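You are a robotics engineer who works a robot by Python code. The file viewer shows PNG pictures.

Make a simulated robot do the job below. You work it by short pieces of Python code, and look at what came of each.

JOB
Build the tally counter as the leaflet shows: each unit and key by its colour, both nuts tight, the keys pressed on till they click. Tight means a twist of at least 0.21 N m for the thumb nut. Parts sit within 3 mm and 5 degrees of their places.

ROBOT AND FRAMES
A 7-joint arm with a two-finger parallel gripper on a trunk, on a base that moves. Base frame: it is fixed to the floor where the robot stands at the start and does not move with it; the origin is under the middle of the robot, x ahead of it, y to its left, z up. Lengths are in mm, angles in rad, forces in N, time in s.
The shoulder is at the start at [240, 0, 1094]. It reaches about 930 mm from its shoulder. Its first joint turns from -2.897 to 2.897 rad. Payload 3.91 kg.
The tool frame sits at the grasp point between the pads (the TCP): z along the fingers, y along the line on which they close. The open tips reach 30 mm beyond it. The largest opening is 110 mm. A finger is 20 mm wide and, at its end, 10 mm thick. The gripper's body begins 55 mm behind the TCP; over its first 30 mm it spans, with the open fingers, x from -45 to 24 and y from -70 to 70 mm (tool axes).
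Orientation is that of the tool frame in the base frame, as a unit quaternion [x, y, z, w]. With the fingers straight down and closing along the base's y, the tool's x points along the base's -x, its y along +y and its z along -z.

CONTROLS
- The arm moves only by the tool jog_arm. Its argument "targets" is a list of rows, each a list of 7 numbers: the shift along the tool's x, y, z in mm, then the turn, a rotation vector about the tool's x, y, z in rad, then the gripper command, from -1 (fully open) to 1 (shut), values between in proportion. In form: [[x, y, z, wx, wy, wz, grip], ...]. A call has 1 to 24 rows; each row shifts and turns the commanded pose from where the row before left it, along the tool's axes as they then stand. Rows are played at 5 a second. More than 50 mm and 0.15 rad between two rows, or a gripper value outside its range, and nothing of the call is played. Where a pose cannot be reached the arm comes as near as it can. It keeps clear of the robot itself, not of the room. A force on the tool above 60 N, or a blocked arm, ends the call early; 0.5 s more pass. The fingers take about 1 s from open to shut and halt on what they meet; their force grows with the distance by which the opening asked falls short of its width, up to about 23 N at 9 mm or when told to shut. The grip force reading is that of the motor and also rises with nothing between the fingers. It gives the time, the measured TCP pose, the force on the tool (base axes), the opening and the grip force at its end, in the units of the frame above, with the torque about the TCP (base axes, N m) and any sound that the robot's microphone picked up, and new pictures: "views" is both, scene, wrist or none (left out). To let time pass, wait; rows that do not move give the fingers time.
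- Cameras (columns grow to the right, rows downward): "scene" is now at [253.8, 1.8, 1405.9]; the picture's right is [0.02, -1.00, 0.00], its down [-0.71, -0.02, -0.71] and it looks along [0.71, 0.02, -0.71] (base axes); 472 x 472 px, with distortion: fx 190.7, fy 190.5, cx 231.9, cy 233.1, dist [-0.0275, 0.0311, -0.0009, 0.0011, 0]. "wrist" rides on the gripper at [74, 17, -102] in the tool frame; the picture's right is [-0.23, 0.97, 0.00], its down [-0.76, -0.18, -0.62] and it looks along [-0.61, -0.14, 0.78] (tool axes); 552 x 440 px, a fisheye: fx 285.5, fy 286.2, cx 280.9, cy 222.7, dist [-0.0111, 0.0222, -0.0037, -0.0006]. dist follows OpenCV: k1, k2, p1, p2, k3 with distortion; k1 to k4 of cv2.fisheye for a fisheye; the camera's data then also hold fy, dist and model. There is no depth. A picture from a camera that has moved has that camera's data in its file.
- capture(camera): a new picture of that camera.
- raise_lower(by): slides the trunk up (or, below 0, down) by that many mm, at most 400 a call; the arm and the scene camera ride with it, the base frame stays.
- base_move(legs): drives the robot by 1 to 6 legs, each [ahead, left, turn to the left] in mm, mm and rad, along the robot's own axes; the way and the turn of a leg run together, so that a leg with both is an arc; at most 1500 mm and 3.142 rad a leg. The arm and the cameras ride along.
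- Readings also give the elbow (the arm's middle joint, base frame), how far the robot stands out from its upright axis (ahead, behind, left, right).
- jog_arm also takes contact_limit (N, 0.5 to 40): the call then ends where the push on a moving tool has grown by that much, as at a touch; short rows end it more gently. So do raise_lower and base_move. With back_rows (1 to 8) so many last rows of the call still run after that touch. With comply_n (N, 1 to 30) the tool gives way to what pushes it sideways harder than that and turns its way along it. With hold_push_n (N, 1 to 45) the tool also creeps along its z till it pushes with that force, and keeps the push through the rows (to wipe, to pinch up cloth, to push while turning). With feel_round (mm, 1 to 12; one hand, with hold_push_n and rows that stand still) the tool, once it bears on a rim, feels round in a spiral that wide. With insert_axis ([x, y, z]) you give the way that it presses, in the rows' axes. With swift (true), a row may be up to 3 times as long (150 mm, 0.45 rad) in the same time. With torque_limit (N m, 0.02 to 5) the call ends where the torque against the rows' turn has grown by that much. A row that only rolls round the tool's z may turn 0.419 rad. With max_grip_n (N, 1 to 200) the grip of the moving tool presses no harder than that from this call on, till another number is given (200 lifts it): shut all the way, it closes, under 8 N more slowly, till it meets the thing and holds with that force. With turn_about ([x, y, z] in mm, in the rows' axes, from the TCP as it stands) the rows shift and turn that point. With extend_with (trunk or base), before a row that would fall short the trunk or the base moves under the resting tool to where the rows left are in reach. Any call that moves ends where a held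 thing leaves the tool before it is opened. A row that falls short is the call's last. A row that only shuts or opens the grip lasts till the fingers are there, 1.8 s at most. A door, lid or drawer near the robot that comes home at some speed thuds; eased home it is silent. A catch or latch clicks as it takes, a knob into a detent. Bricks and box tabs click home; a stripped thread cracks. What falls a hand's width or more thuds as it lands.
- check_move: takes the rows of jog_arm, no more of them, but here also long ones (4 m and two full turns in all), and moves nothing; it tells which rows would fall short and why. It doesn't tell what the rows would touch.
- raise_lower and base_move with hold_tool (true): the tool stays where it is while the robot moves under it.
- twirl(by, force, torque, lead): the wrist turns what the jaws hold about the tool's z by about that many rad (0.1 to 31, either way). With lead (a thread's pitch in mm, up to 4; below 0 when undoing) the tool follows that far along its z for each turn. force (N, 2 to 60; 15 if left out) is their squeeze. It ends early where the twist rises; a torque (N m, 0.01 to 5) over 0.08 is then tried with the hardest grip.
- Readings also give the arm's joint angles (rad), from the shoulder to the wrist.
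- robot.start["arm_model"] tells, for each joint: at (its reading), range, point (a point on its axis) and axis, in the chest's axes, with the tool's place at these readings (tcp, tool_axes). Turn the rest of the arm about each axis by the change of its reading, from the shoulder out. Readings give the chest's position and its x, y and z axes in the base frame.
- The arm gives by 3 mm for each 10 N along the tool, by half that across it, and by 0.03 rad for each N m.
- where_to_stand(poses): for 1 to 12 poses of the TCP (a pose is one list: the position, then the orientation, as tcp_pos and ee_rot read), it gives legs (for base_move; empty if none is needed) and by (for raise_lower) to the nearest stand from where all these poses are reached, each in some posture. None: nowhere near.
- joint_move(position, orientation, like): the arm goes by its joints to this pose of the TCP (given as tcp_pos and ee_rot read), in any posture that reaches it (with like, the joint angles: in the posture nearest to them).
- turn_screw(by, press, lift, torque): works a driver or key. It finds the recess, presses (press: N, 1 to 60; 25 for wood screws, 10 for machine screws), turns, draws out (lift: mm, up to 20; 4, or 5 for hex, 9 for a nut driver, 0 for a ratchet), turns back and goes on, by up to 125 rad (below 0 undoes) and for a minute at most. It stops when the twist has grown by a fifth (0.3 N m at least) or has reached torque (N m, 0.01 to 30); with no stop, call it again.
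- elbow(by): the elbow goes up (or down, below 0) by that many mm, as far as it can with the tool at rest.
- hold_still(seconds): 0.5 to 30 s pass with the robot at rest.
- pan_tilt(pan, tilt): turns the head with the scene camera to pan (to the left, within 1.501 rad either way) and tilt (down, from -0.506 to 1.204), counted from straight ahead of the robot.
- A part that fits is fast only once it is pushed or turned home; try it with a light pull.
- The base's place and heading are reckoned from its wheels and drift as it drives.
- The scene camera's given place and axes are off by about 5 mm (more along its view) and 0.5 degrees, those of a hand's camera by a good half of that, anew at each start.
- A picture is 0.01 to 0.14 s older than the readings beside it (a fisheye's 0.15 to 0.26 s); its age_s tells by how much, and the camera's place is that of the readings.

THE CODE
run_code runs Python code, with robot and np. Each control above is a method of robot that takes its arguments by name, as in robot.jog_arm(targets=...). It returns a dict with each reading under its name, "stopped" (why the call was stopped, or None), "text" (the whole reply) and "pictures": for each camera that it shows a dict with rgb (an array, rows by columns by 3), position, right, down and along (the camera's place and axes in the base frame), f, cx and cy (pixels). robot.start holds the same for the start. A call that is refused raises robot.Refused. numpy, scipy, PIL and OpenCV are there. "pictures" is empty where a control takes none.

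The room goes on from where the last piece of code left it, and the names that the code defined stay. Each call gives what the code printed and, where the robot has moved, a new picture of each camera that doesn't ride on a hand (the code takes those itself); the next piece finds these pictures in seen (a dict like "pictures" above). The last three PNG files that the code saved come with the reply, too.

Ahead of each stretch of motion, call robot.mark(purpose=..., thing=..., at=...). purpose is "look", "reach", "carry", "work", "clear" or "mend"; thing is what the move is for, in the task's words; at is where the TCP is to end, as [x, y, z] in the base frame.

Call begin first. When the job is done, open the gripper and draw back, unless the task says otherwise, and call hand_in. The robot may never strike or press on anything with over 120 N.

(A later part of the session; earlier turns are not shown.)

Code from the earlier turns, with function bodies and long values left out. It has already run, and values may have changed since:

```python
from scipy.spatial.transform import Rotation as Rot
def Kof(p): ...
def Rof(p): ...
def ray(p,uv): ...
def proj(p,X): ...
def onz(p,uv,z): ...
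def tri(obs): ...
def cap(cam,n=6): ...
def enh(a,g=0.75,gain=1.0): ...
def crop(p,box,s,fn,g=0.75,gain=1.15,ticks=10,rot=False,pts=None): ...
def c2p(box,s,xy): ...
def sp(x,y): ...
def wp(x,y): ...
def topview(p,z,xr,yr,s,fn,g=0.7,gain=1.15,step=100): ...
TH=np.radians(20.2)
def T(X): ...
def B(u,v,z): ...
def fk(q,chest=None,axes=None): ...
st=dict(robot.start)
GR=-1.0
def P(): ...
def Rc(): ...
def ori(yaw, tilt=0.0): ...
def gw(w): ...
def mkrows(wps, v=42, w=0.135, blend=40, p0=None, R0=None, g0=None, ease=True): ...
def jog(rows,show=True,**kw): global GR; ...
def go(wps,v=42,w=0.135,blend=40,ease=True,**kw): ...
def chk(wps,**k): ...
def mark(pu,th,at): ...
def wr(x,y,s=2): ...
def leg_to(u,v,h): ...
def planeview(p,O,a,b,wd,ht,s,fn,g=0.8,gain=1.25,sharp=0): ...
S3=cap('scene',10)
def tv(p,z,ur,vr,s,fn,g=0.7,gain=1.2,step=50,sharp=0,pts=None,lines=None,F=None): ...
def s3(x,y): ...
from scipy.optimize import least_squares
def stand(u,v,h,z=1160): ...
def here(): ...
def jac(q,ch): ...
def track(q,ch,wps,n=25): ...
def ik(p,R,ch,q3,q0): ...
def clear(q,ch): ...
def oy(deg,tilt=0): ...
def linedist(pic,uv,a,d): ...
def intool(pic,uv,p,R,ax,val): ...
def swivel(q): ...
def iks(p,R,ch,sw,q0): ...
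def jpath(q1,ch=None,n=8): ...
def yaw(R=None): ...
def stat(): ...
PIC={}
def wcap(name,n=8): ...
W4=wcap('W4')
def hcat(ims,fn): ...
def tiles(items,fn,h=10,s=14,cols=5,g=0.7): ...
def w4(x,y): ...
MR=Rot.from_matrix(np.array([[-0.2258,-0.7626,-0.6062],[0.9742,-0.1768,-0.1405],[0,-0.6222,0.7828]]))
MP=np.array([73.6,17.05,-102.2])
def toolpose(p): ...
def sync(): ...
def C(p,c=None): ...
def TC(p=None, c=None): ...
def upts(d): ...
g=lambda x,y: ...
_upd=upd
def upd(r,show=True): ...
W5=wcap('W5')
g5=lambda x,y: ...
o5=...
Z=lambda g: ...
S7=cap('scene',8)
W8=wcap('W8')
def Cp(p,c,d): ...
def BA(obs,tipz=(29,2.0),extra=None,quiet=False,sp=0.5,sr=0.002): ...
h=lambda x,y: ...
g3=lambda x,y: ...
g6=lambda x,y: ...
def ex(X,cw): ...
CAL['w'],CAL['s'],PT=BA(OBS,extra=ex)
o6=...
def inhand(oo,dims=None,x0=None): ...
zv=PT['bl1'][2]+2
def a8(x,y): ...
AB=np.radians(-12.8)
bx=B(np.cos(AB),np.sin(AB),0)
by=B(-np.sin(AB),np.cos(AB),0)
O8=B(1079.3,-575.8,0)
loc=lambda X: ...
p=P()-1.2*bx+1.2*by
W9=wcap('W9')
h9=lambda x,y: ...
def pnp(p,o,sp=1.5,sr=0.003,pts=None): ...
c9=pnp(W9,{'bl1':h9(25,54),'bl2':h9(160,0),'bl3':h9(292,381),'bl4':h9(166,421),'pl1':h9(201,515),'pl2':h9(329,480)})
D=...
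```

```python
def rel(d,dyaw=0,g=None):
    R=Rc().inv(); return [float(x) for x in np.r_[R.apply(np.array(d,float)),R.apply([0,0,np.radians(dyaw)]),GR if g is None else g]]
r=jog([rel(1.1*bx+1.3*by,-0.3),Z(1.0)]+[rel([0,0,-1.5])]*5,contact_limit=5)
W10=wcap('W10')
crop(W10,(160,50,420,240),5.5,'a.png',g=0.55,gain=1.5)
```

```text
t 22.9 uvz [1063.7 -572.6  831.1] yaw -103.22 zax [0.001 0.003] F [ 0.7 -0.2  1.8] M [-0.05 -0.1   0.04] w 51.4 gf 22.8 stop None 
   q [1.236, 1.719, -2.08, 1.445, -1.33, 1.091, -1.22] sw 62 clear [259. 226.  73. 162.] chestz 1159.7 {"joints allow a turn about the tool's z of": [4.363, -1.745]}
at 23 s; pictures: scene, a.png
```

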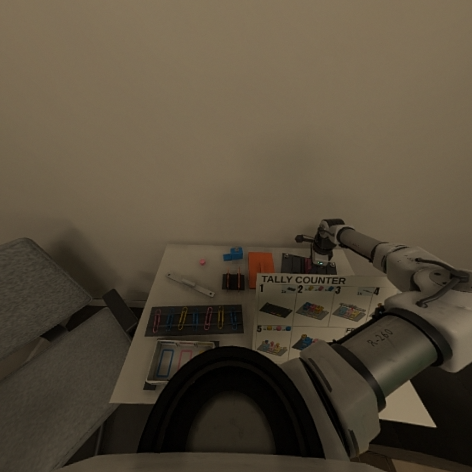

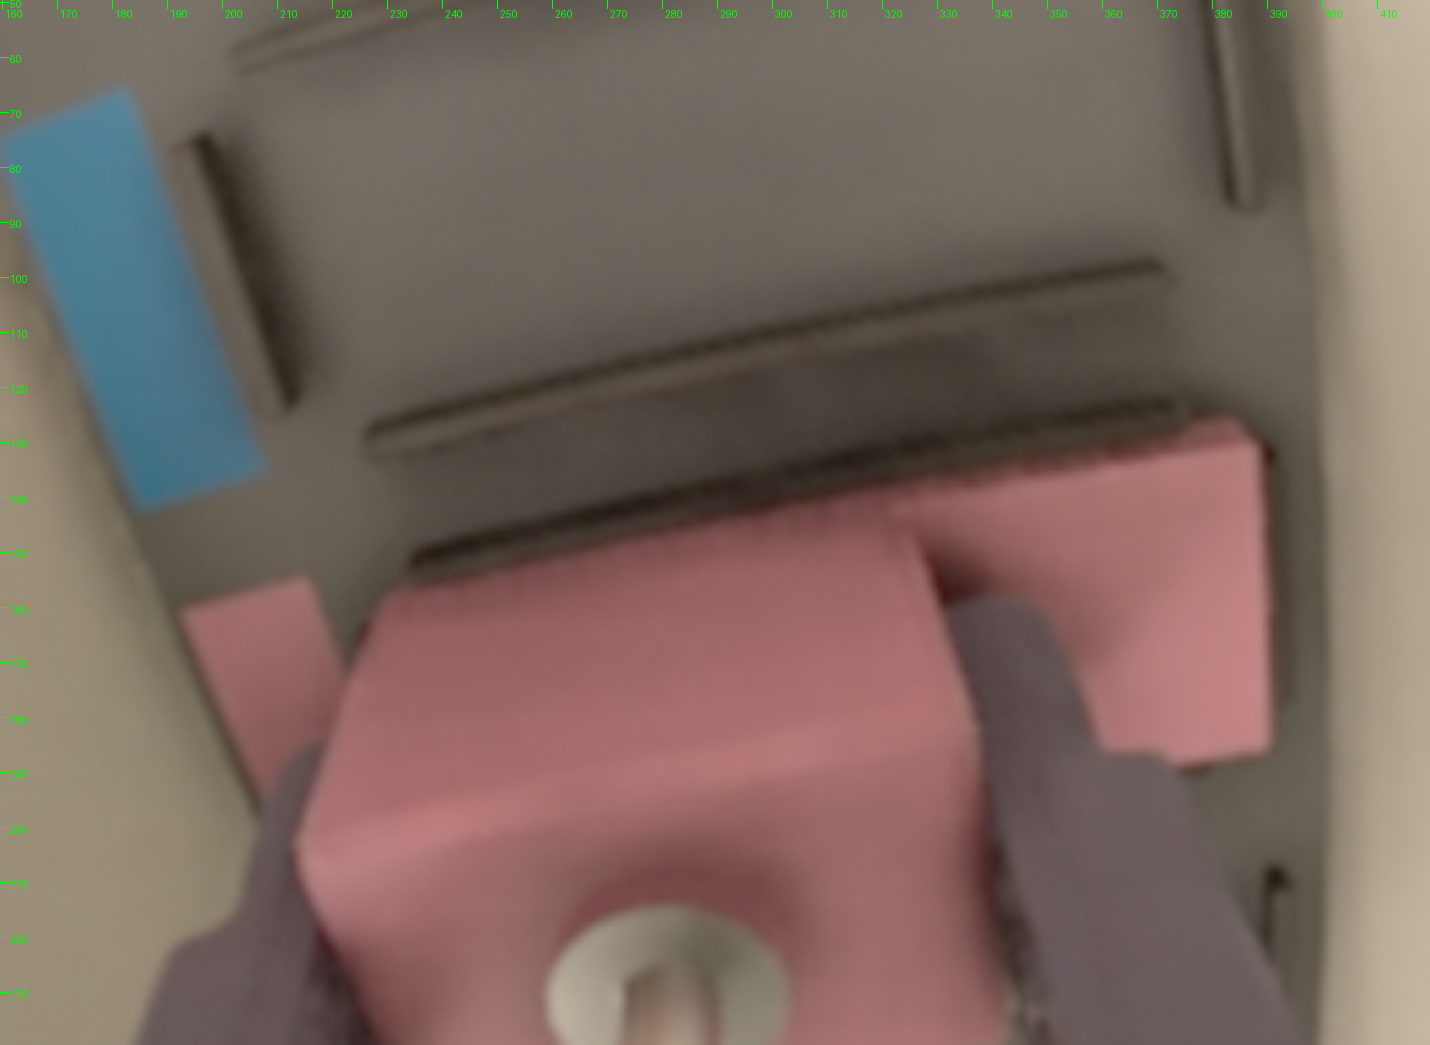

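```python
h10=lambda x,y:c2p((160,50),5.5,(x,y))
c10=pnp(W10,{'bl2':h10(128,83),'bl3':h10(270,471),'bl4':h10(142,516),'pl1':h10(178,611),'pl2':h10(309,573)})
print('tcp by pnp',T(c10['position']-C(W10)['position']+P()),loc(c10['position']-C(W10)['position']+P()))
def fitunit(views,x0,dims=(51,33,45,34,7.5),zt=781.5):
    def f(x):
        M=upts(dims); R=Rot.from_rotvec([0,0,TH+np.radians(x[2])]); return np.concatenate([proj(C(W),B(x[0],x[1],zt)+R.apply(M[k]))-uv for W,oo in views for k,uv in oo.items()])
    s=least_squares(f,x0); print(s.x,s.fun.round(1)); return s.x
ub=fitunit([(W5,{'tb+':wr(895,634),'tb-':wr(863,560),'j-':wr(931,531),'bt-':wr(974,485),'ft-':wr(1046,457),'ft+':wr(1083,518)}),(W4,{'tb+':(94,188.3),'tb-':wr(883,452),'bt-':wr(960,384)})],[1137,-265,99])
for sw in (45,60,75,90):
    for z in (872,824):
        q=iks(B(1137,-265,z),oy(9),here(),sw,[0.6,1.8,-2.1,1.5,-1.3,1.1,-2.6]);print(sw,z,q,clear(q,here()))
```

```text
pnp [-1.09 -1.32  2.64] [-0.02  0.06 -0.08] [ 0.3 -0.1  0.1  0.1 -0.5  0.1 -0.1  0.2  0.1 -0.1]
tcp by pnp [1062.797 -573.9    833.687] [-16.5  -1.8]
[1136.531 -265.093   99.659] [-0.2 -0.5  0.7 -0.6  1.1 -0.1 -2.   2.7 -0.1  1.2 -2.1 -0.8  0.5 -0.7  1.1 -0.8  0.4 -0.1]
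45 872 [ 0.613  1.974 -2.278  1.58  -1.066  0.926 -2.644] [251. 240. 190. 241.]
45 824 [ 0.58   1.889 -2.331  1.54  -1.12   0.87  -2.624] [226. 209. 166. 241.]
60 872 [ 0.723  1.82  -2.058  1.58  -1.295  1.098 -2.561] [214. 194. 165. 241.]
60 824 [ 0.694  1.745 -2.115  1.54  -1.351  1.042 -2.551] [186. 165. 139. 241.]
75 872 [ 0.794  1.648 -1.861  1.58  -1.493  1.281 -2.526] [159. 142. 125. 241.]
75 824 [ 0.773  1.58  -1.919  1.54  -1.55   1.223 -2.527] [134. 115.  97. 241.]
90 872 [ 0.831  1.466 -1.677  1.58  -1.677  1.466 -2.529] [108.  90.  71. 241.]
90 824 [ 0.819  1.404 -1.734  1.54  -1.735  1.404 -2.54 ] [ 91.  70.  43. 241.]
at 23 s; pictures: none, as the robot has not moved
```

```python
EST={'p':c10['position']-C(W10)['position']+P(),'R':Rc(),'vp':0.4,'vr':0.002**2}
def fuse(r,rows=None,tgt=None):
    p,R,vp,vr=EST['p'],EST['R'],EST['vp'],EST['vr']
    if rows is not None and not r['stopped']:
        L=0;A=0
        for w in rows:
            p=p+R.apply(w[:3]); R=R*Rot.from_rotvec(w[3:6]); L+=np.linalg.norm(w[:3]); A+=np.linalg.norm(w[3:6])
        vp+=0.05+min(0.004*L+0.5*A,1.0)**2; vr+=0.0005**2+min(1e-5*L+0.003*A,0.004)**2
    else: vp+=1e4; vr+=1
    pc=robot.capture(camera='wrist')['pictures']['wrist']; t,Rm=toolpose(pc)
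    mp=(t+np.array(r['tcp_pos']))/2; mR=Rot.from_quat([Rm.as_quat(),r['ee_rot']]).mean()
    inn=mp-p
    if np.abs(inn).max()>4: vp+=1e4
    k=vp/(vp+0.55); p=p+k*inn; vp*=1-k
    rv=(mR*R.inv()).as_rotvec()
    if np.abs(rv).max()>0.015: vr+=1
    k=vr/(vr+0.0018**2); R=Rot.from_rotvec(k*rv)*R; vr*=1-k
    EST.update(p=p,R=R,vp=vp,vr=vr); st['tcp_pos']=p; st['ee_rot']=R.as_quat(); return T(t-p).round(1),T(np.array(r['tcp_pos'])-p).round(1)
def upd(r,show=True,rows=None):
    _upd(r,False); d=fuse(r,rows)
    if show:
        q=st['joint angles']
        print('t',r.get('time_s'),'uvz',T(P()).round(1),'yaw',round(yaw(),2),'zax',T(Rc().as_matrix()[:,2])[:2],'F',T(r['wrist_force']).round(1),'M',T(r['wrist_torque']).round(2),'w',r.get('gripper_width'),'gf',r.get('grasp_force'),'stop',r['stopped'],'\n   q',q,'sw',round(swivel(q)),'clear',clear(q,here()),'chestz',st['chest position'][2],'dev',*d,'fk',T(fk(q,*here())[0]-P()).round(1),
              {k:v for k,v in r.items() if k not in robot.start and not k.startswith('stopped')})
    return r
def jog(rows,show=True,**kw):
    global GR
    r=robot.jog_arm(targets=rows,**kw); GR=rows[-1][6]
    return upd(r,show,None if any(k in kw for k in('comply_n','hold_push_n','extend_with')) else rows)
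mark('clear','pink unit',P()+[0,0,62])
p=P()
jog([Z(gw(72))])
mark('reach','blue unit',B(1136.5,-265,823))
go([(p+[0,0,75],),(B(1085,-450,915),oy(-70)),(B(1130,-275,895),oy(9.6)),(B(1136.5,-265,873),)],blend=30)
W11=wcap('W11'); S11=cap('scene',8); PIC['S11']=S11
crop(W11,(0,0,552,440),2,'a.png',rot=True)
crop(W11,(180,80,380,240),7,'b.png')
```

```text
t 23.8 uvz [1062.6 -573.2  832.3] yaw -103.15 zax [0.001 0.004] F [ 0.3 -0.   0.4] M [0.   0.   0.02] w 72.4 gf 0.1 stop None 
   q [1.236, 1.717, -2.082, 1.445, -1.332, 1.089, -1.22] sw 62 clear [259. 225.  71. 162.] chestz 1159.6 dev [ 0.4  0.5 -1.9] [-0.8  1.2 -1.6] fk [-0.9  1.5 -1.3] {'mean force': [1.48, 0.44, 0.73], "joints allow a turn about the tool's z of": [4.363, -1.745]}
t 27.9 uvz [1136.1 -263.4  871.7] yaw 9.77 zax [0.002 0.002] F [-0.3  0.   0.1] M [-0.03 -0.02  0.02] w 72.4 gf 0.0 stop None 
   q [0.784, 1.686, -1.901, 1.59, -1.454, 1.239, -2.536] sw 72 clear [171. 153. 135. 239.] chestz 1159.7 dev [-0.2  0.6 -0.6] [-0.2  0.8 -0.6] fk [-1.3  0.4  0.2] {"joints allow a turn about the tool's z of": [5.76, -0.349]}
at 28 s; pictures: scene, a.png, b.png
```

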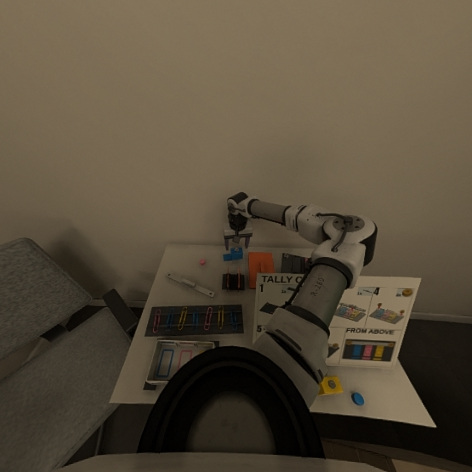

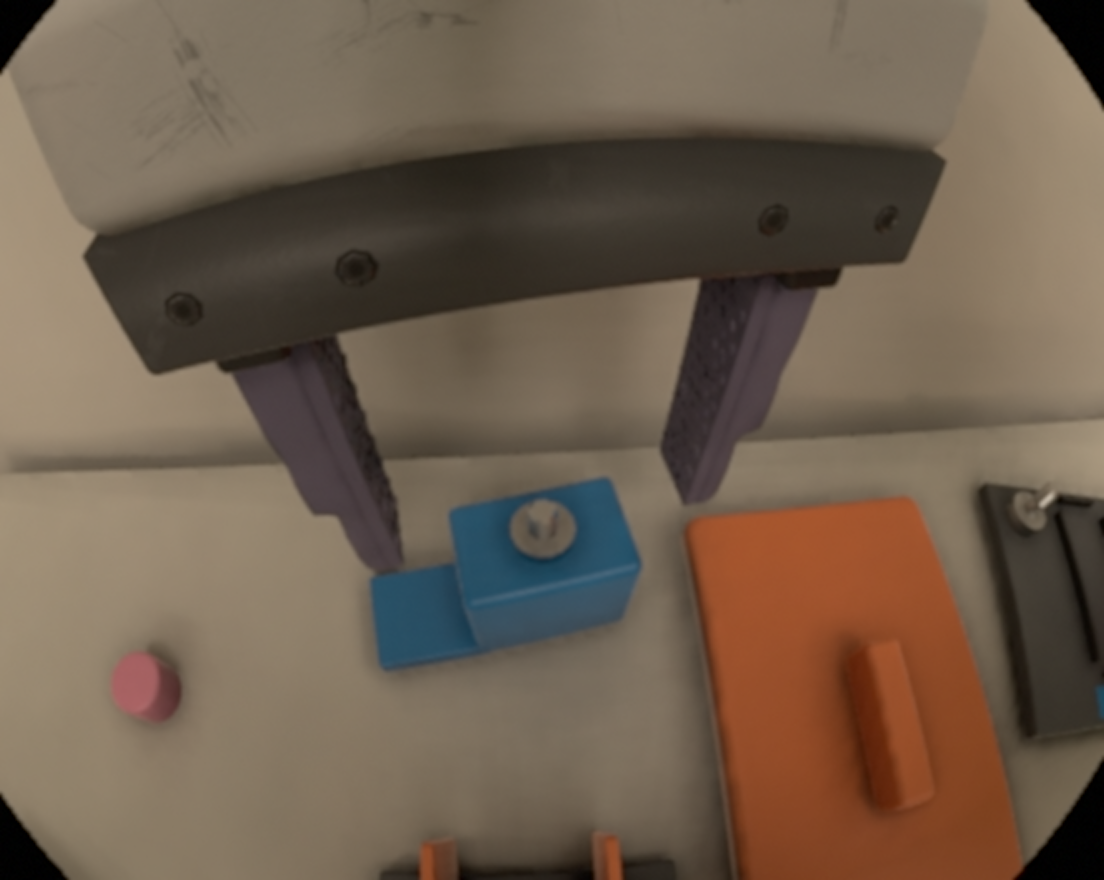

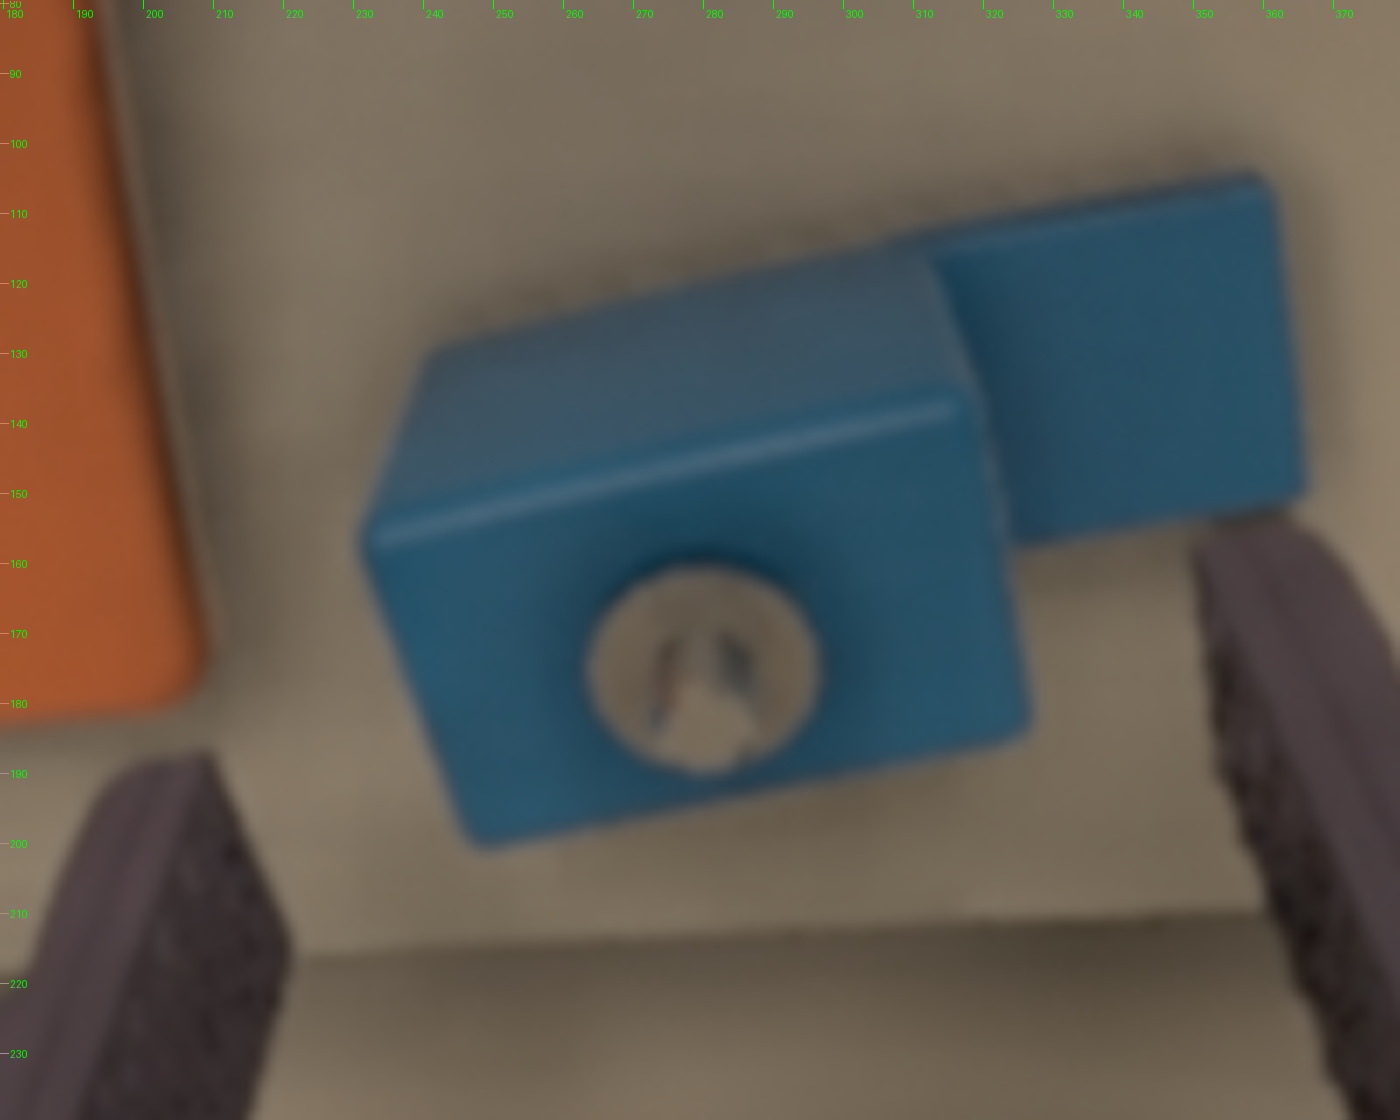

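```python
def setpose(p,t,R):
    p['tcp']=t;p['R']=R;p['position']=t+R.apply(MP);p['right'],p['down'],p['along']=(R*MR).as_matrix().T
def wcap(name,n=8):
    p=cap('wrist',n); setpose(p,P(),Rc()); p['width']=st['gripper_width']; PIC[name]=p; return p
setpose(W11,P(),Rc())
g11=lambda x,y:c2p((180,80),7,(x,y))
o11={'fb+':g11(427,349),'ft+':g11(352,540),'ft-':g11(473,858),'bt+':g11(980,398),'bt-':g11(1040,736),'j+':g11(925,245),'tt+':g11(1278,186),'tt-':g11(1312,500),'tb+':g11(1265,165)}
ub=fitunit([(W11,o11)],[1137,-265,99]); fitunit([(W5,o5)],[1137,-75,99])
assert abs(ub[0]-1136.5)<3 and abs(ub[1]+265)<4
jog(mkrows([(B(ub[0],ub[1],823),oy(ub[2]-90))],v=22)+[Z(1.0)])
W12=wcap('W12')
assert 49<st['gripper_width']<54
BP=B(1062.8,-573.9,0)+51.3*by
mark('carry','blue unit',BP+[0,0,833])
p=P()
go([(p+[0,0,75],),(B(1095,-340,915),oy(-40)),(B(1080,-490,900),oy(-103)),(BP+[0,0,885]+15*by,)],blend=30)
W13=wcap('W13')
crop(W13,(0,0,552,440),2,'a.png',rot=True)
crop(W12,(160,50,420,270),5.5,'b.png',g=0.55,gain=1.5)
q=iks(BP+[0,0,832],oy(-103),here(),swivel(st['joint angles']),st['joint angles']);print(q,clear(q,here()))
```

```text
[1136.299 -263.941  100.258] [-1.3 -0.5 -0.7 -0.5 -0.4  1.1 -0.1 -1.   0.8  1.7  0.8  0.6  0.5 -0.   0.8 -0.8 -0.4  0.1]
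[1140.884  -77.794  100.878] [-1.1 -0.1 -0.6 -0.6  0.2  0.9  0.6 -1.9  0.4  1.8  0.3  0.5  0.3  0.3  0.5 -0.9 -0.8  0.6]
t 30.2 uvz [1136.  -264.4  823.4] yaw 10.21 zax [-0.     0.001] F [-0.7 -0.1  0.6] M [-0.01 -0.03  0.  ] w 51.6 gf 22.8 stop None 
   q [0.761, 1.616, -1.96, 1.548, -1.511, 1.182, -2.545] sw 72 clear [145. 126. 107. 240.] chestz 1159.7 dev [-0.3 -0.7  0.3] [-0.5 -0.4  0.7] fk [-0.9  0.8  0. ] {"joints allow a turn about the tool's z of": [5.76, -0.349]}
t 34.5 uvz [1078.5 -508.4  885.5] yaw -103.09 zax [ 0.002 -0.003] F [ 0.2  0.3 -0.4] M [ 0.01 -0.04 -0.03] w 51.6 gf 22.8 stop None 
   q [1.194, 1.819, -2.014, 1.578, -1.302, 1.14, -1.065] sw 62 clear [276. 245. 123. 177.] chestz 1159.6 dev [ 0.8  0.7 -0.2] [0.  0.  0.6] fk [-1.7  0.5  1.1] {"joints allow a turn about the tool's z of": [4.363, -1.92]}
[ 1.18   1.731 -2.08   1.513 -1.357  1.08  -1.097] [249. 216.  81. 174.]
at 34 s; pictures: scene, a.png, b.png
```

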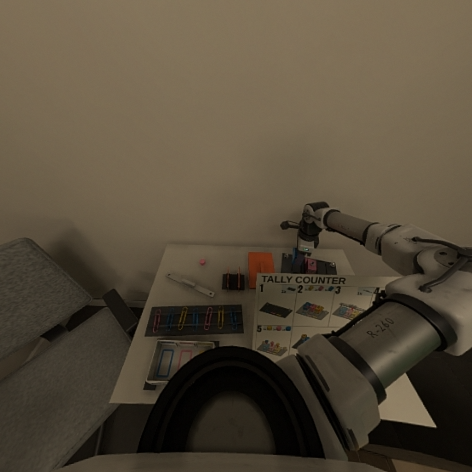

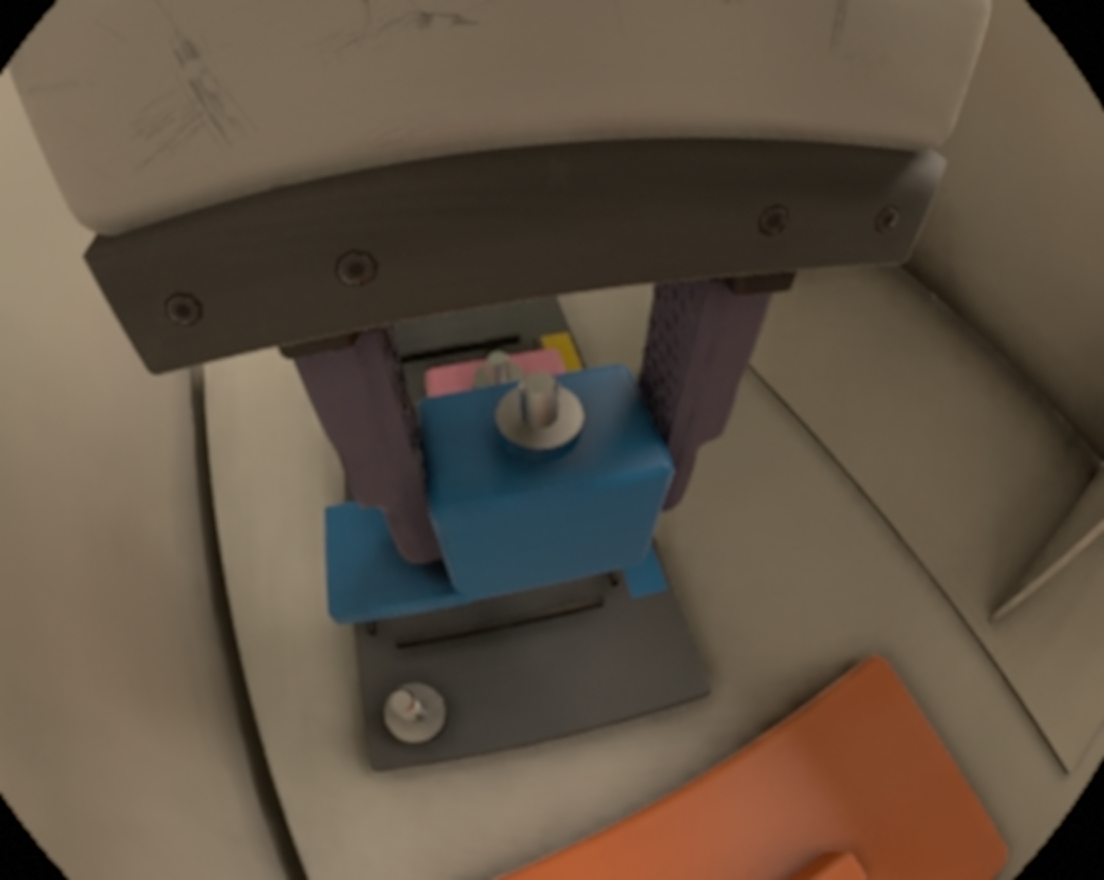

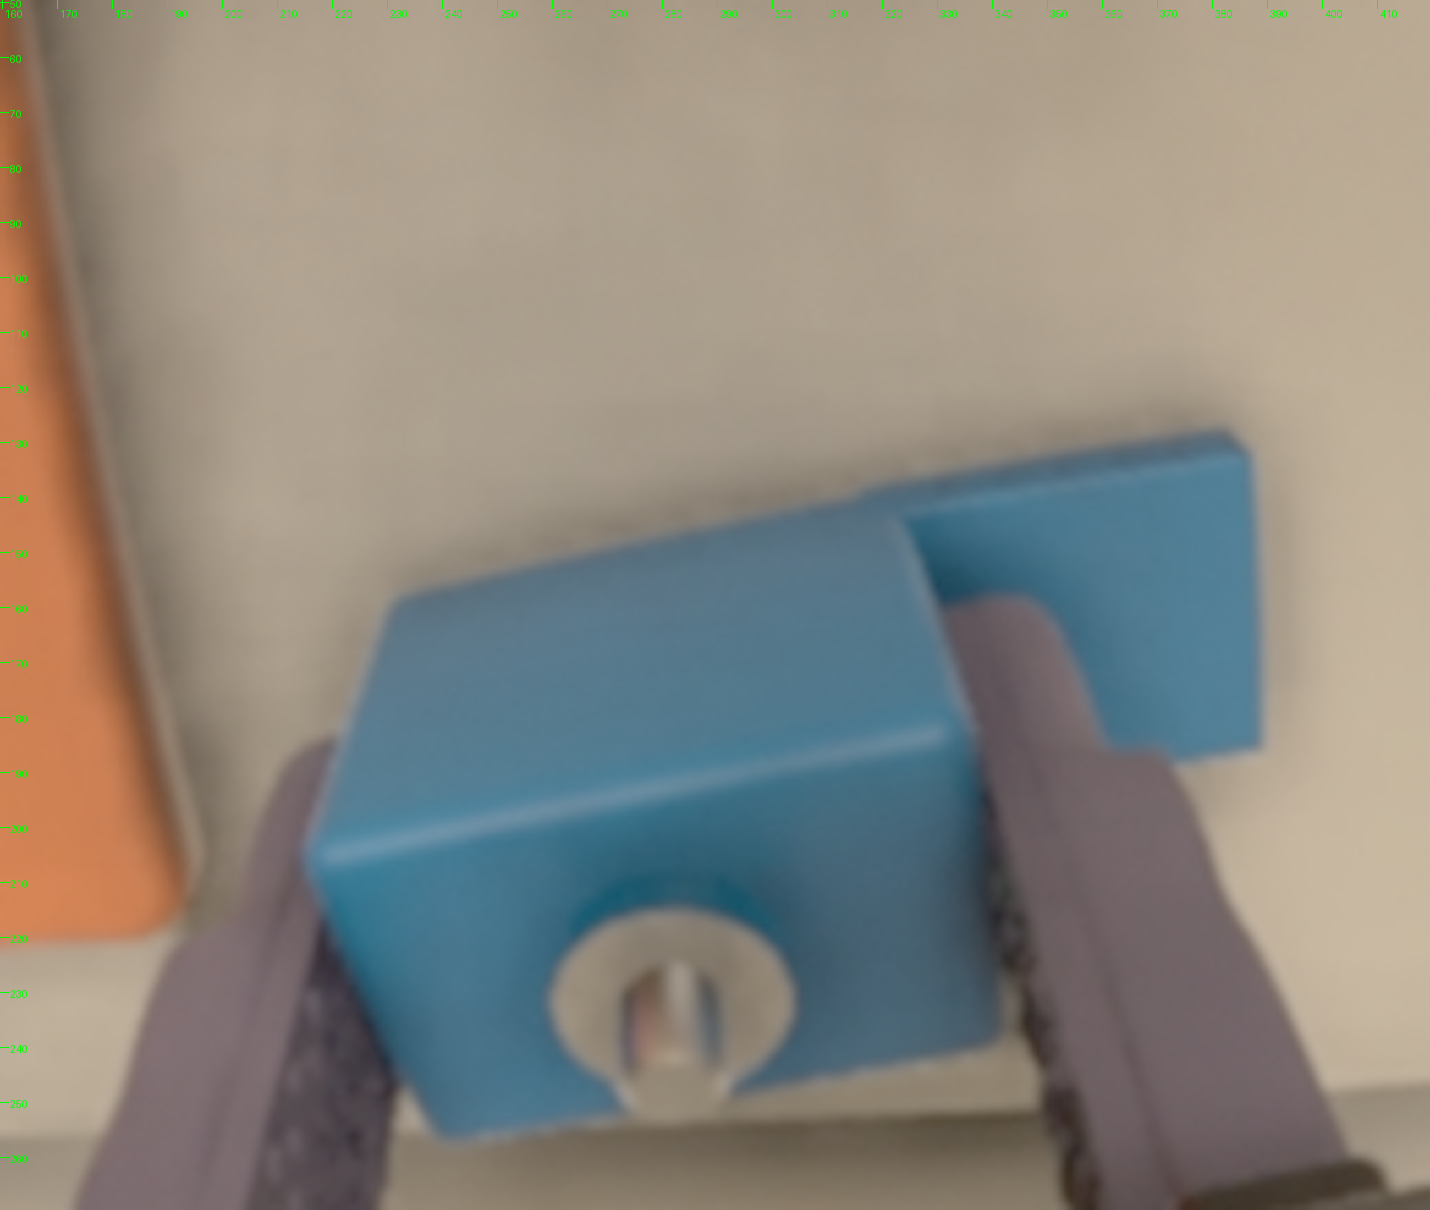

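```python
c13=pnp(W13,{'baseFL':wr(711,691),'baseBL':wr(372,769),'bossL':wr(414.5,713),'bl1':wr(668,589),'bl2':wr(634,599)})
d=c13['position']-C(W13)['position']; d[2]=0
go([(BP+[0,0,843]+0.7*by-0.6*d,oy(-103.1))],v=22)
W14=wcap('W14')
crop(W14,(160,20,420,210),5.5,'a.png',g=0.55,gain=1.5)
```

```text
pnp [-0.6  -2.08  2.16] [ 0.06 -0.13 -0.08] [-0.3 -0.4  0.2 -1.5 -0.4  2.1 -0.5 -0.2  1.  -0. ]
t 36.0 uvz [1074.6 -522.1  843.4] yaw -103.02 zax [-0.003 -0.001] F [ 0.6 -0.  -0.3] M [ 0.01  0.02 -0.01] w 51.6 gf 22.7 stop None 
   q [1.185, 1.751, -2.066, 1.529, -1.347, 1.1, -1.091] sw 62 clear [255. 223.  90. 174.] chestz 1159.6 dev [0.4 0.2 0.7] [-0.8 -0.9  0.1] fk [-1.4  0.3  0.8] {"joints allow a turn about the tool's z of": [4.189, -1.92]}
at 36 s; pictures: scene, a.png
```

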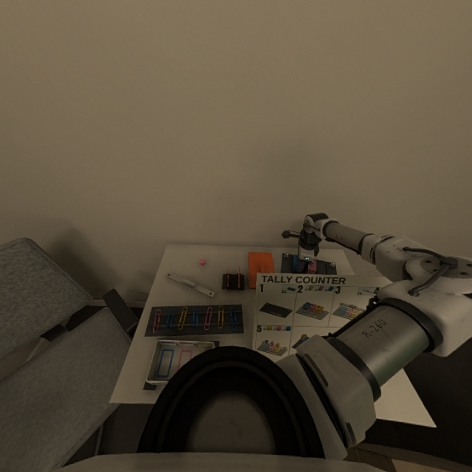

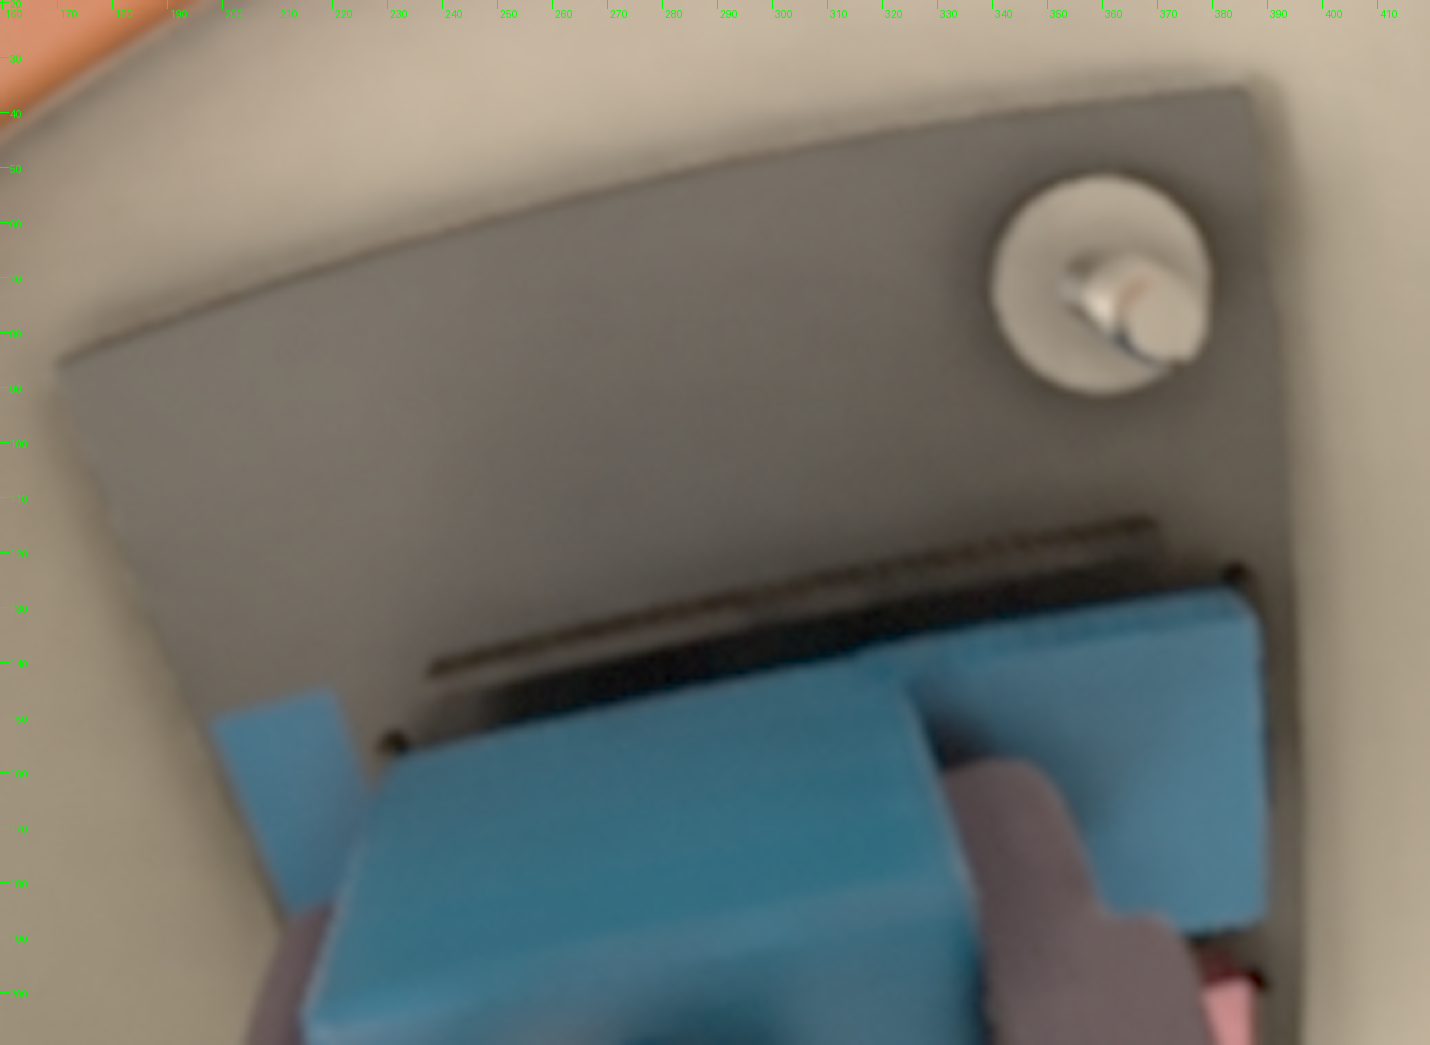

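```python
h14=lambda x,y:c2p((160,20),5.5,(x,y))
def two(uvs,L):
    tc=TC(); a=onz(tc,np.array(uvs),50.); k=L/np.linalg.norm(a[0]-a[1]); a=tc['position']+(a-tc['position'])*k
    return a[:2].mean(0).round(2),round(np.degrees(np.arctan2(a[1,0]-a[0,0],a[1,1]-a[0,1])),2),a[2:].round(1).tolist()
print('W8',two([h(417,773),h(1139,620),h(197,823),h(322,785)],75))
print('W9',two([h9(426,468),h9(1174,320),h9(201,515),h9(329,480)],75))
print('W10',two([h10(412,563),h10(1178,403),h10(178,611),h10(309,573)],75))
print('W14',two([h14(429,672),h14(1156,521),h14(208,720),h14(332,686)],75))
print('pink',two([h9(388,535),h9(1232,358)],85),onz(TC(),np.array([h9(388,535),h9(1232,358)]),41.),onz(TC(),h9(1272,692),33.))
print('blue',two([h14(394,757),h14(1230,586)],85),onz(TC(),np.array([h14(394,757),h14(1230,586)]),42.),onz(TC(),h14(1268,916),34.))
```

```text
W8 (array([22.7 , 15.86, 51.55]), np.float64(0.54), [[23.4, -46.4, 51.5], [23.7, -31.7, 51.5]])
W9 (array([21.67, 17.56, 45.25]), np.float64(-0.1), [[23.1, -44.2, 45.2], [23.1, -29.9, 45.2]])
W10 (array([20.32, 16.31, 40.  ]), np.float64(0.53), [[21.4, -46.0, 40.0], [21.7, -31.4, 40.0]])
W14 (array([21.86, 17.14, 50.07]), np.float64(0.42), [[22.8, -44.9, 50.1], [22.8, -30.6, 50.1]])
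pink (array([17.33, 17.37, 42.44]), np.float64(0.7), []) [[ 17.398 -24.694  41.   ]
 [ 18.424  59.436  41.   ]] [-15.168  59.551  33.   ]
blue (array([16.19, 17.5 , 43.77]), np.float64(0.41), []) [[ 16.62  -24.477  42.   ]
 [ 17.217  59.467  42.   ]] [-16.255  59.42   34.   ]
at 36 s; pictures: none, as the robot has not moved
```

```python
r=jog([[1.4,0.4,1,0,0,0,1],[0.8,0.2,1.5,0,0,0,1]]+[[0,0,1.6,0,0,0,1]]*5,contact_limit=5)
W15=wcap('W15')
crop(W15,(160,20,420,210),5.5,'a.png',g=0.55,gain=1.5)
```

```text
t 37.7 uvz [1075.8 -520.8  833.3] yaw -102.99 zax [-0.003 -0.002] F [-0.2  0.6 -0.1] M [-0.01 -0.07 -0.04] w 51.6 gf 23.3 stop None 
   q [1.175, 1.733, -2.077, 1.517, -1.358, 1.089, -1.087] sw 62 clear [248. 216.  83. 176.] chestz 1159.6 dev [ 0.4 -0.9  1.2] [ 0.1 -1.5  0.4] fk [-1.3  0.6  0.3] {"joints allow a turn about the tool's z of": [4.189, -1.92]}
at 38 s; pictures: scene, a.png
```

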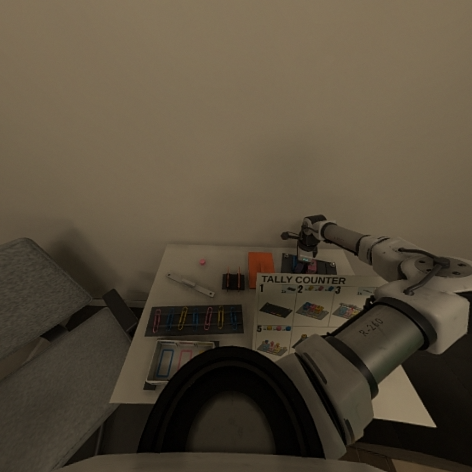

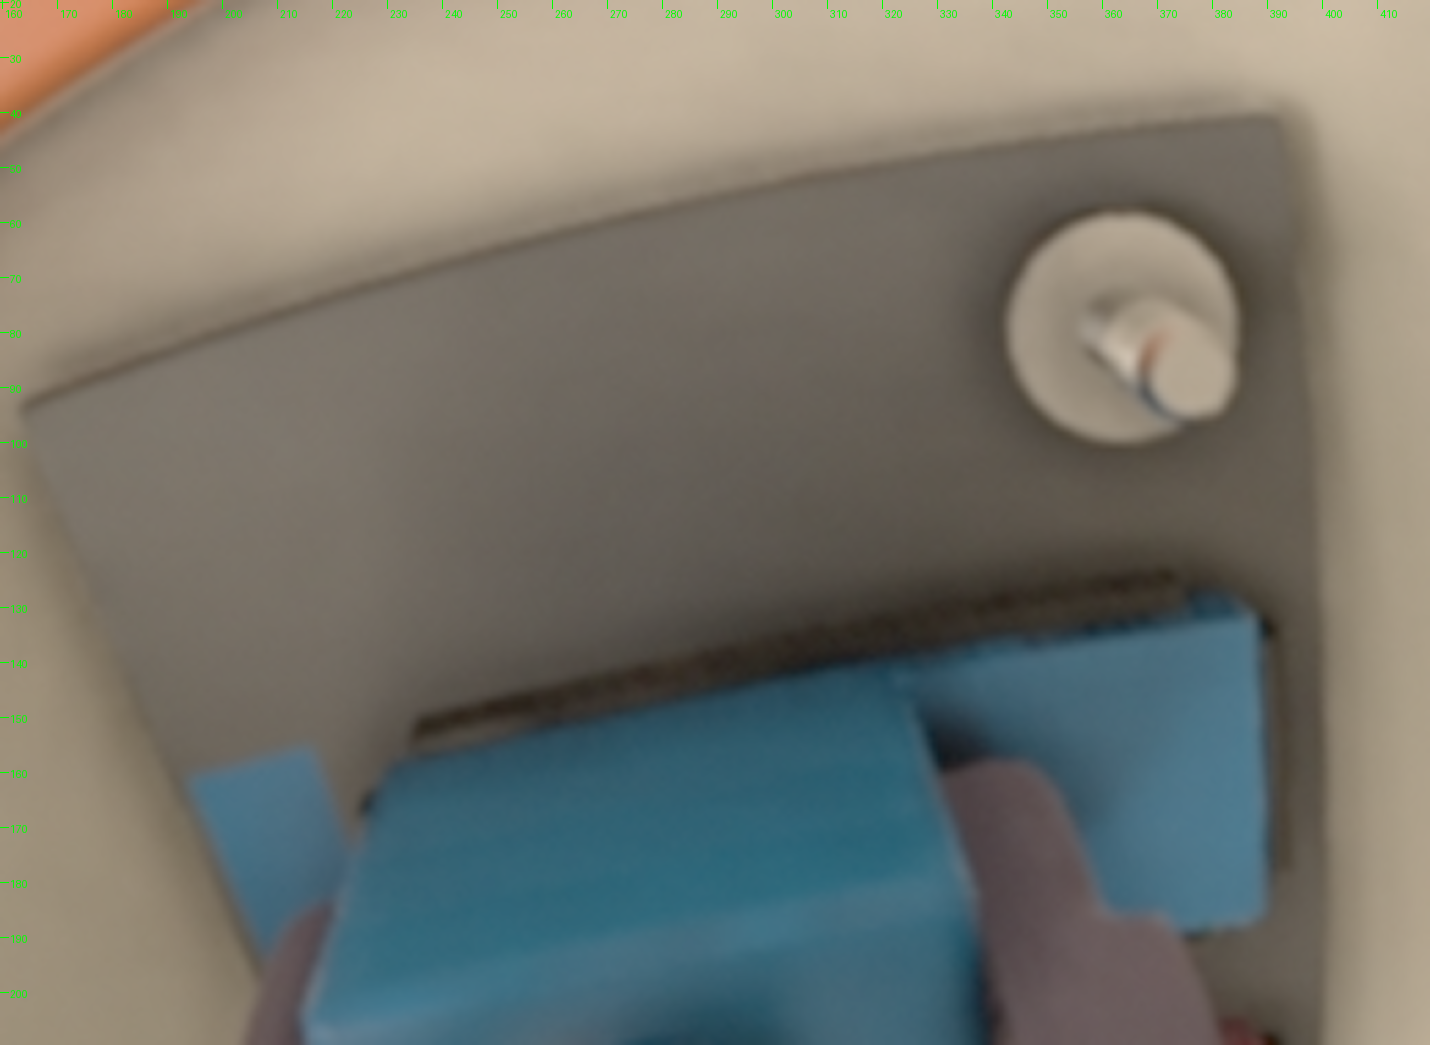

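```python
print('W15',two([h14(412,732),h14(1176,577),h14(184,779),h14(313,741)],75))
tc=TC()
def inx(uv,x): d=ray(tc,uv); return (tc['position']+d*(x-tc['position'][0])/d[0]).round(1)
print([inx(g6(*a),9.5) for a in [(870,175),(950,180),(1022,335),(1090,338),(1160,500),(1290,785)]])
cs=C(S3)
print('leaf foot',T(onz(cs,np.array([s3(530,570),s3(1095,590)]),782)),'top',T(onz(cs,np.array([s3(549,211),s3(1205,232)]),1044)))
print('ystem',T(onz(cs,s3(847,655),831)),'tab',T(onz(cs,np.array([s3(733,641),s3(746,705)]),789)),'top',T(onz(cs,np.array([s3(869,624),s3(893,689),s3(815,697),s3(797,629)]),826)))
print('bkey',T(onz(C(S7),(358,398),794)))
p=P(); mark('clear','blue unit',p+[0,0,70])
jog([Z(gw(66))])
wps=[(p+[0,0,80],),(B(1010,-525,1100),oy(-95),gw(56)),(B(900,-528,1130),oy(-87))]
Q=track(st['joint angles'],here(),wps,n=3)
for q in Q: print(q,round(swivel(q)),clear(q,here()))
chk(wps)
```

```text
W15 (array([19.56, 16.1 , 40.29]), np.float64(0.17), [[20.8, -45.7, 40.3], [21.1, -31.3, 40.3]])
[array([ 9.5, 29.2, 28.9]), array([ 9.5, 35.3, 25.4]), array([ 9.5, 35.6,  0.9]), array([ 9.5, 40. , -1. ]), array([  9.5,  39.6, -19.5]), array([  9.5,  40. , -43.5])]
leaf foot [[ 727.861 -321.013  782.   ]
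 [ 734.357 -744.921  782.   ]] top [[ 880.775 -317.381 1044.   ]
 [ 881.136 -741.607 1044.   ]]
ystem [ 679.406 -525.766  831.   ] tab [[ 688.934 -464.455  789.   ]
 [ 654.85  -464.751  789.   ]] top [[ 697.388 -548.989  826.   ]
 [ 664.372 -551.503  826.   ]
 [ 657.799 -499.329  826.   ]
 [ 692.397 -498.648  826.   ]]
bkey [ 657.981 -601.602  794.   ]
t 38.4 uvz [1075.8 -520.6  833.4] yaw -103.0 zax [-0.003 -0.002] F [0.5 1.1 0.5] M [-0.01  0.01 -0.02] w 66.3 gf 0.1 stop None 
   q [1.176, 1.735, -2.077, 1.52, -1.36, 1.087, -1.086] sw 62 clear [249. 217.  84. 175.] chestz 1159.6 dev [0.3 0.2 0.7] [-0.2  0.7 -0.4] fk [-1.3  0.2  0.8] {'mean force': [0.72, 0.0, 0.1], "joints allow a turn about the tool's z of": [4.189, -1.92]}
[ 1.19   1.776 -2.046  1.54  -1.33   1.118 -1.091] 62 [263. 231. 102. 176.]
[ 1.204  1.815 -2.015  1.555 -1.298  1.15  -1.098] 62 [277. 246. 122. 176.]
[ 1.216  1.853 -1.982  1.564 -1.266  1.183 -1.107] 62 [291. 260. 141. 176.]
[ 1.304  1.955 -1.894  1.648 -1.193  1.245 -1.164] 62 [327. 309. 184. 154.]
[ 1.393  2.049 -1.793  1.698 -1.11   1.318 -1.237] 61 [336. 354. 230. 132.]
[ 1.481  2.132 -1.683  1.714 -1.023  1.401 -1.321] 61 [337. 395. 280. 125.]
[ 1.602  2.159 -1.618  1.814 -1.004  1.398 -1.374] 61 [337. 427. 284. 101.]
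[ 1.729  2.178 -1.546  1.903 -0.984  1.403 -1.435] 61 [337. 458. 287.  88.]
[ 1.858  2.186 -1.467  1.982 -0.965  1.417 -1.505] 62 [337. 488. 295.  90.]
11 rows: every row is in reach
at 38 s; pictures: scene
```

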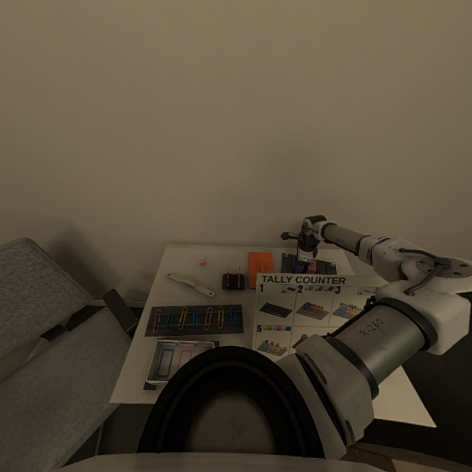

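```python
mark('reach','yellow unit',B(678,-526,828))
go(wps)
W16=wcap('W16'); S16=cap('scene',8); PIC['S16']=S16
assert st['stopped'] is None and P()[2]>1120
r=upd(robot.base_move(legs=[[-150,0,0]])); print(r['robot x, y, heading'])
W17=wcap('W17'); S17=cap('scene',8); PIC['S17']=S17
crop(W16,(0,0,552,440),2,'a.png',rot=True)
crop(W17,(0,0,552,440),2,'b.png',rot=True)
wps=[(B(690,-526,1020),oy(-86)),(B(678,-526,875),)]
Q=track(st['joint angles'],here(),wps,n=3)
for q in Q: print(q,round(swivel(q)),clear(q,here()))
chk(wps+[(B(678,-526,828),)])
```

```text
t 41.0 uvz [ 900.1 -528.9 1130.4] yaw -87.11 zax [ 0.001 -0.002] F [-0.8  0.1  0.1] M [-0.04  0.04 -0.06] w 55.3 gf 0.1 stop None 
   q [1.81, 1.923, -1.314, 1.984, -1.145, 1.649, -1.375] sw 80 clear [338. 437. 295.  91.] chestz 1159.6 dev [0.3 0.1 0.4] [-0.2 -1.  -0. ] fk [-1.6  0.4  0.1] {"joints allow a turn about the tool's z of": [0.175, -1.745]}
t 42.9 uvz [ 751.  -529.6 1129.5] yaw -87.13 zax [-0.    -0.001] F [ 0.4  0.3 -1. ] M [ 0.01 -0.01  0.  ] w 55.3 gf 0.1 stop None 
   q [1.808, 1.923, -1.316, 1.983, -1.145, 1.649, -1.374] sw 80 clear [465. 562. 330. 174.] chestz 1159.4 dev [-0.2 -0.8  0.3] [ 0.2  0.8 -0.3] fk [0.2 1.  0.1] {}
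[273.5, -170.3, 0.359]
[ 1.868  1.876 -1.357  2.079 -1.201  1.601 -1.368] 80 [465. 573. 309. 174.]
[ 1.926  1.829 -1.412  2.164 -1.268  1.555 -1.367] 81 [465. 583. 292. 174.]
[ 1.982  1.785 -1.479  2.237 -1.346  1.51  -1.371] 81 [465. 592. 280. 174.]
[ 1.981  1.732 -1.595  2.263 -1.461  1.449 -1.356] 81 [465. 582. 254. 154.]
[ 1.976  1.678 -1.715  2.269 -1.581  1.392 -1.344] 81 [465. 570. 234. 134.]
[ 1.967  1.619 -1.833  2.254 -1.7    1.337 -1.335] 81 [465. 557. 214. 114.]
10 rows: every row is in reach
at 43 s; pictures: scene, a.png, b.png
```

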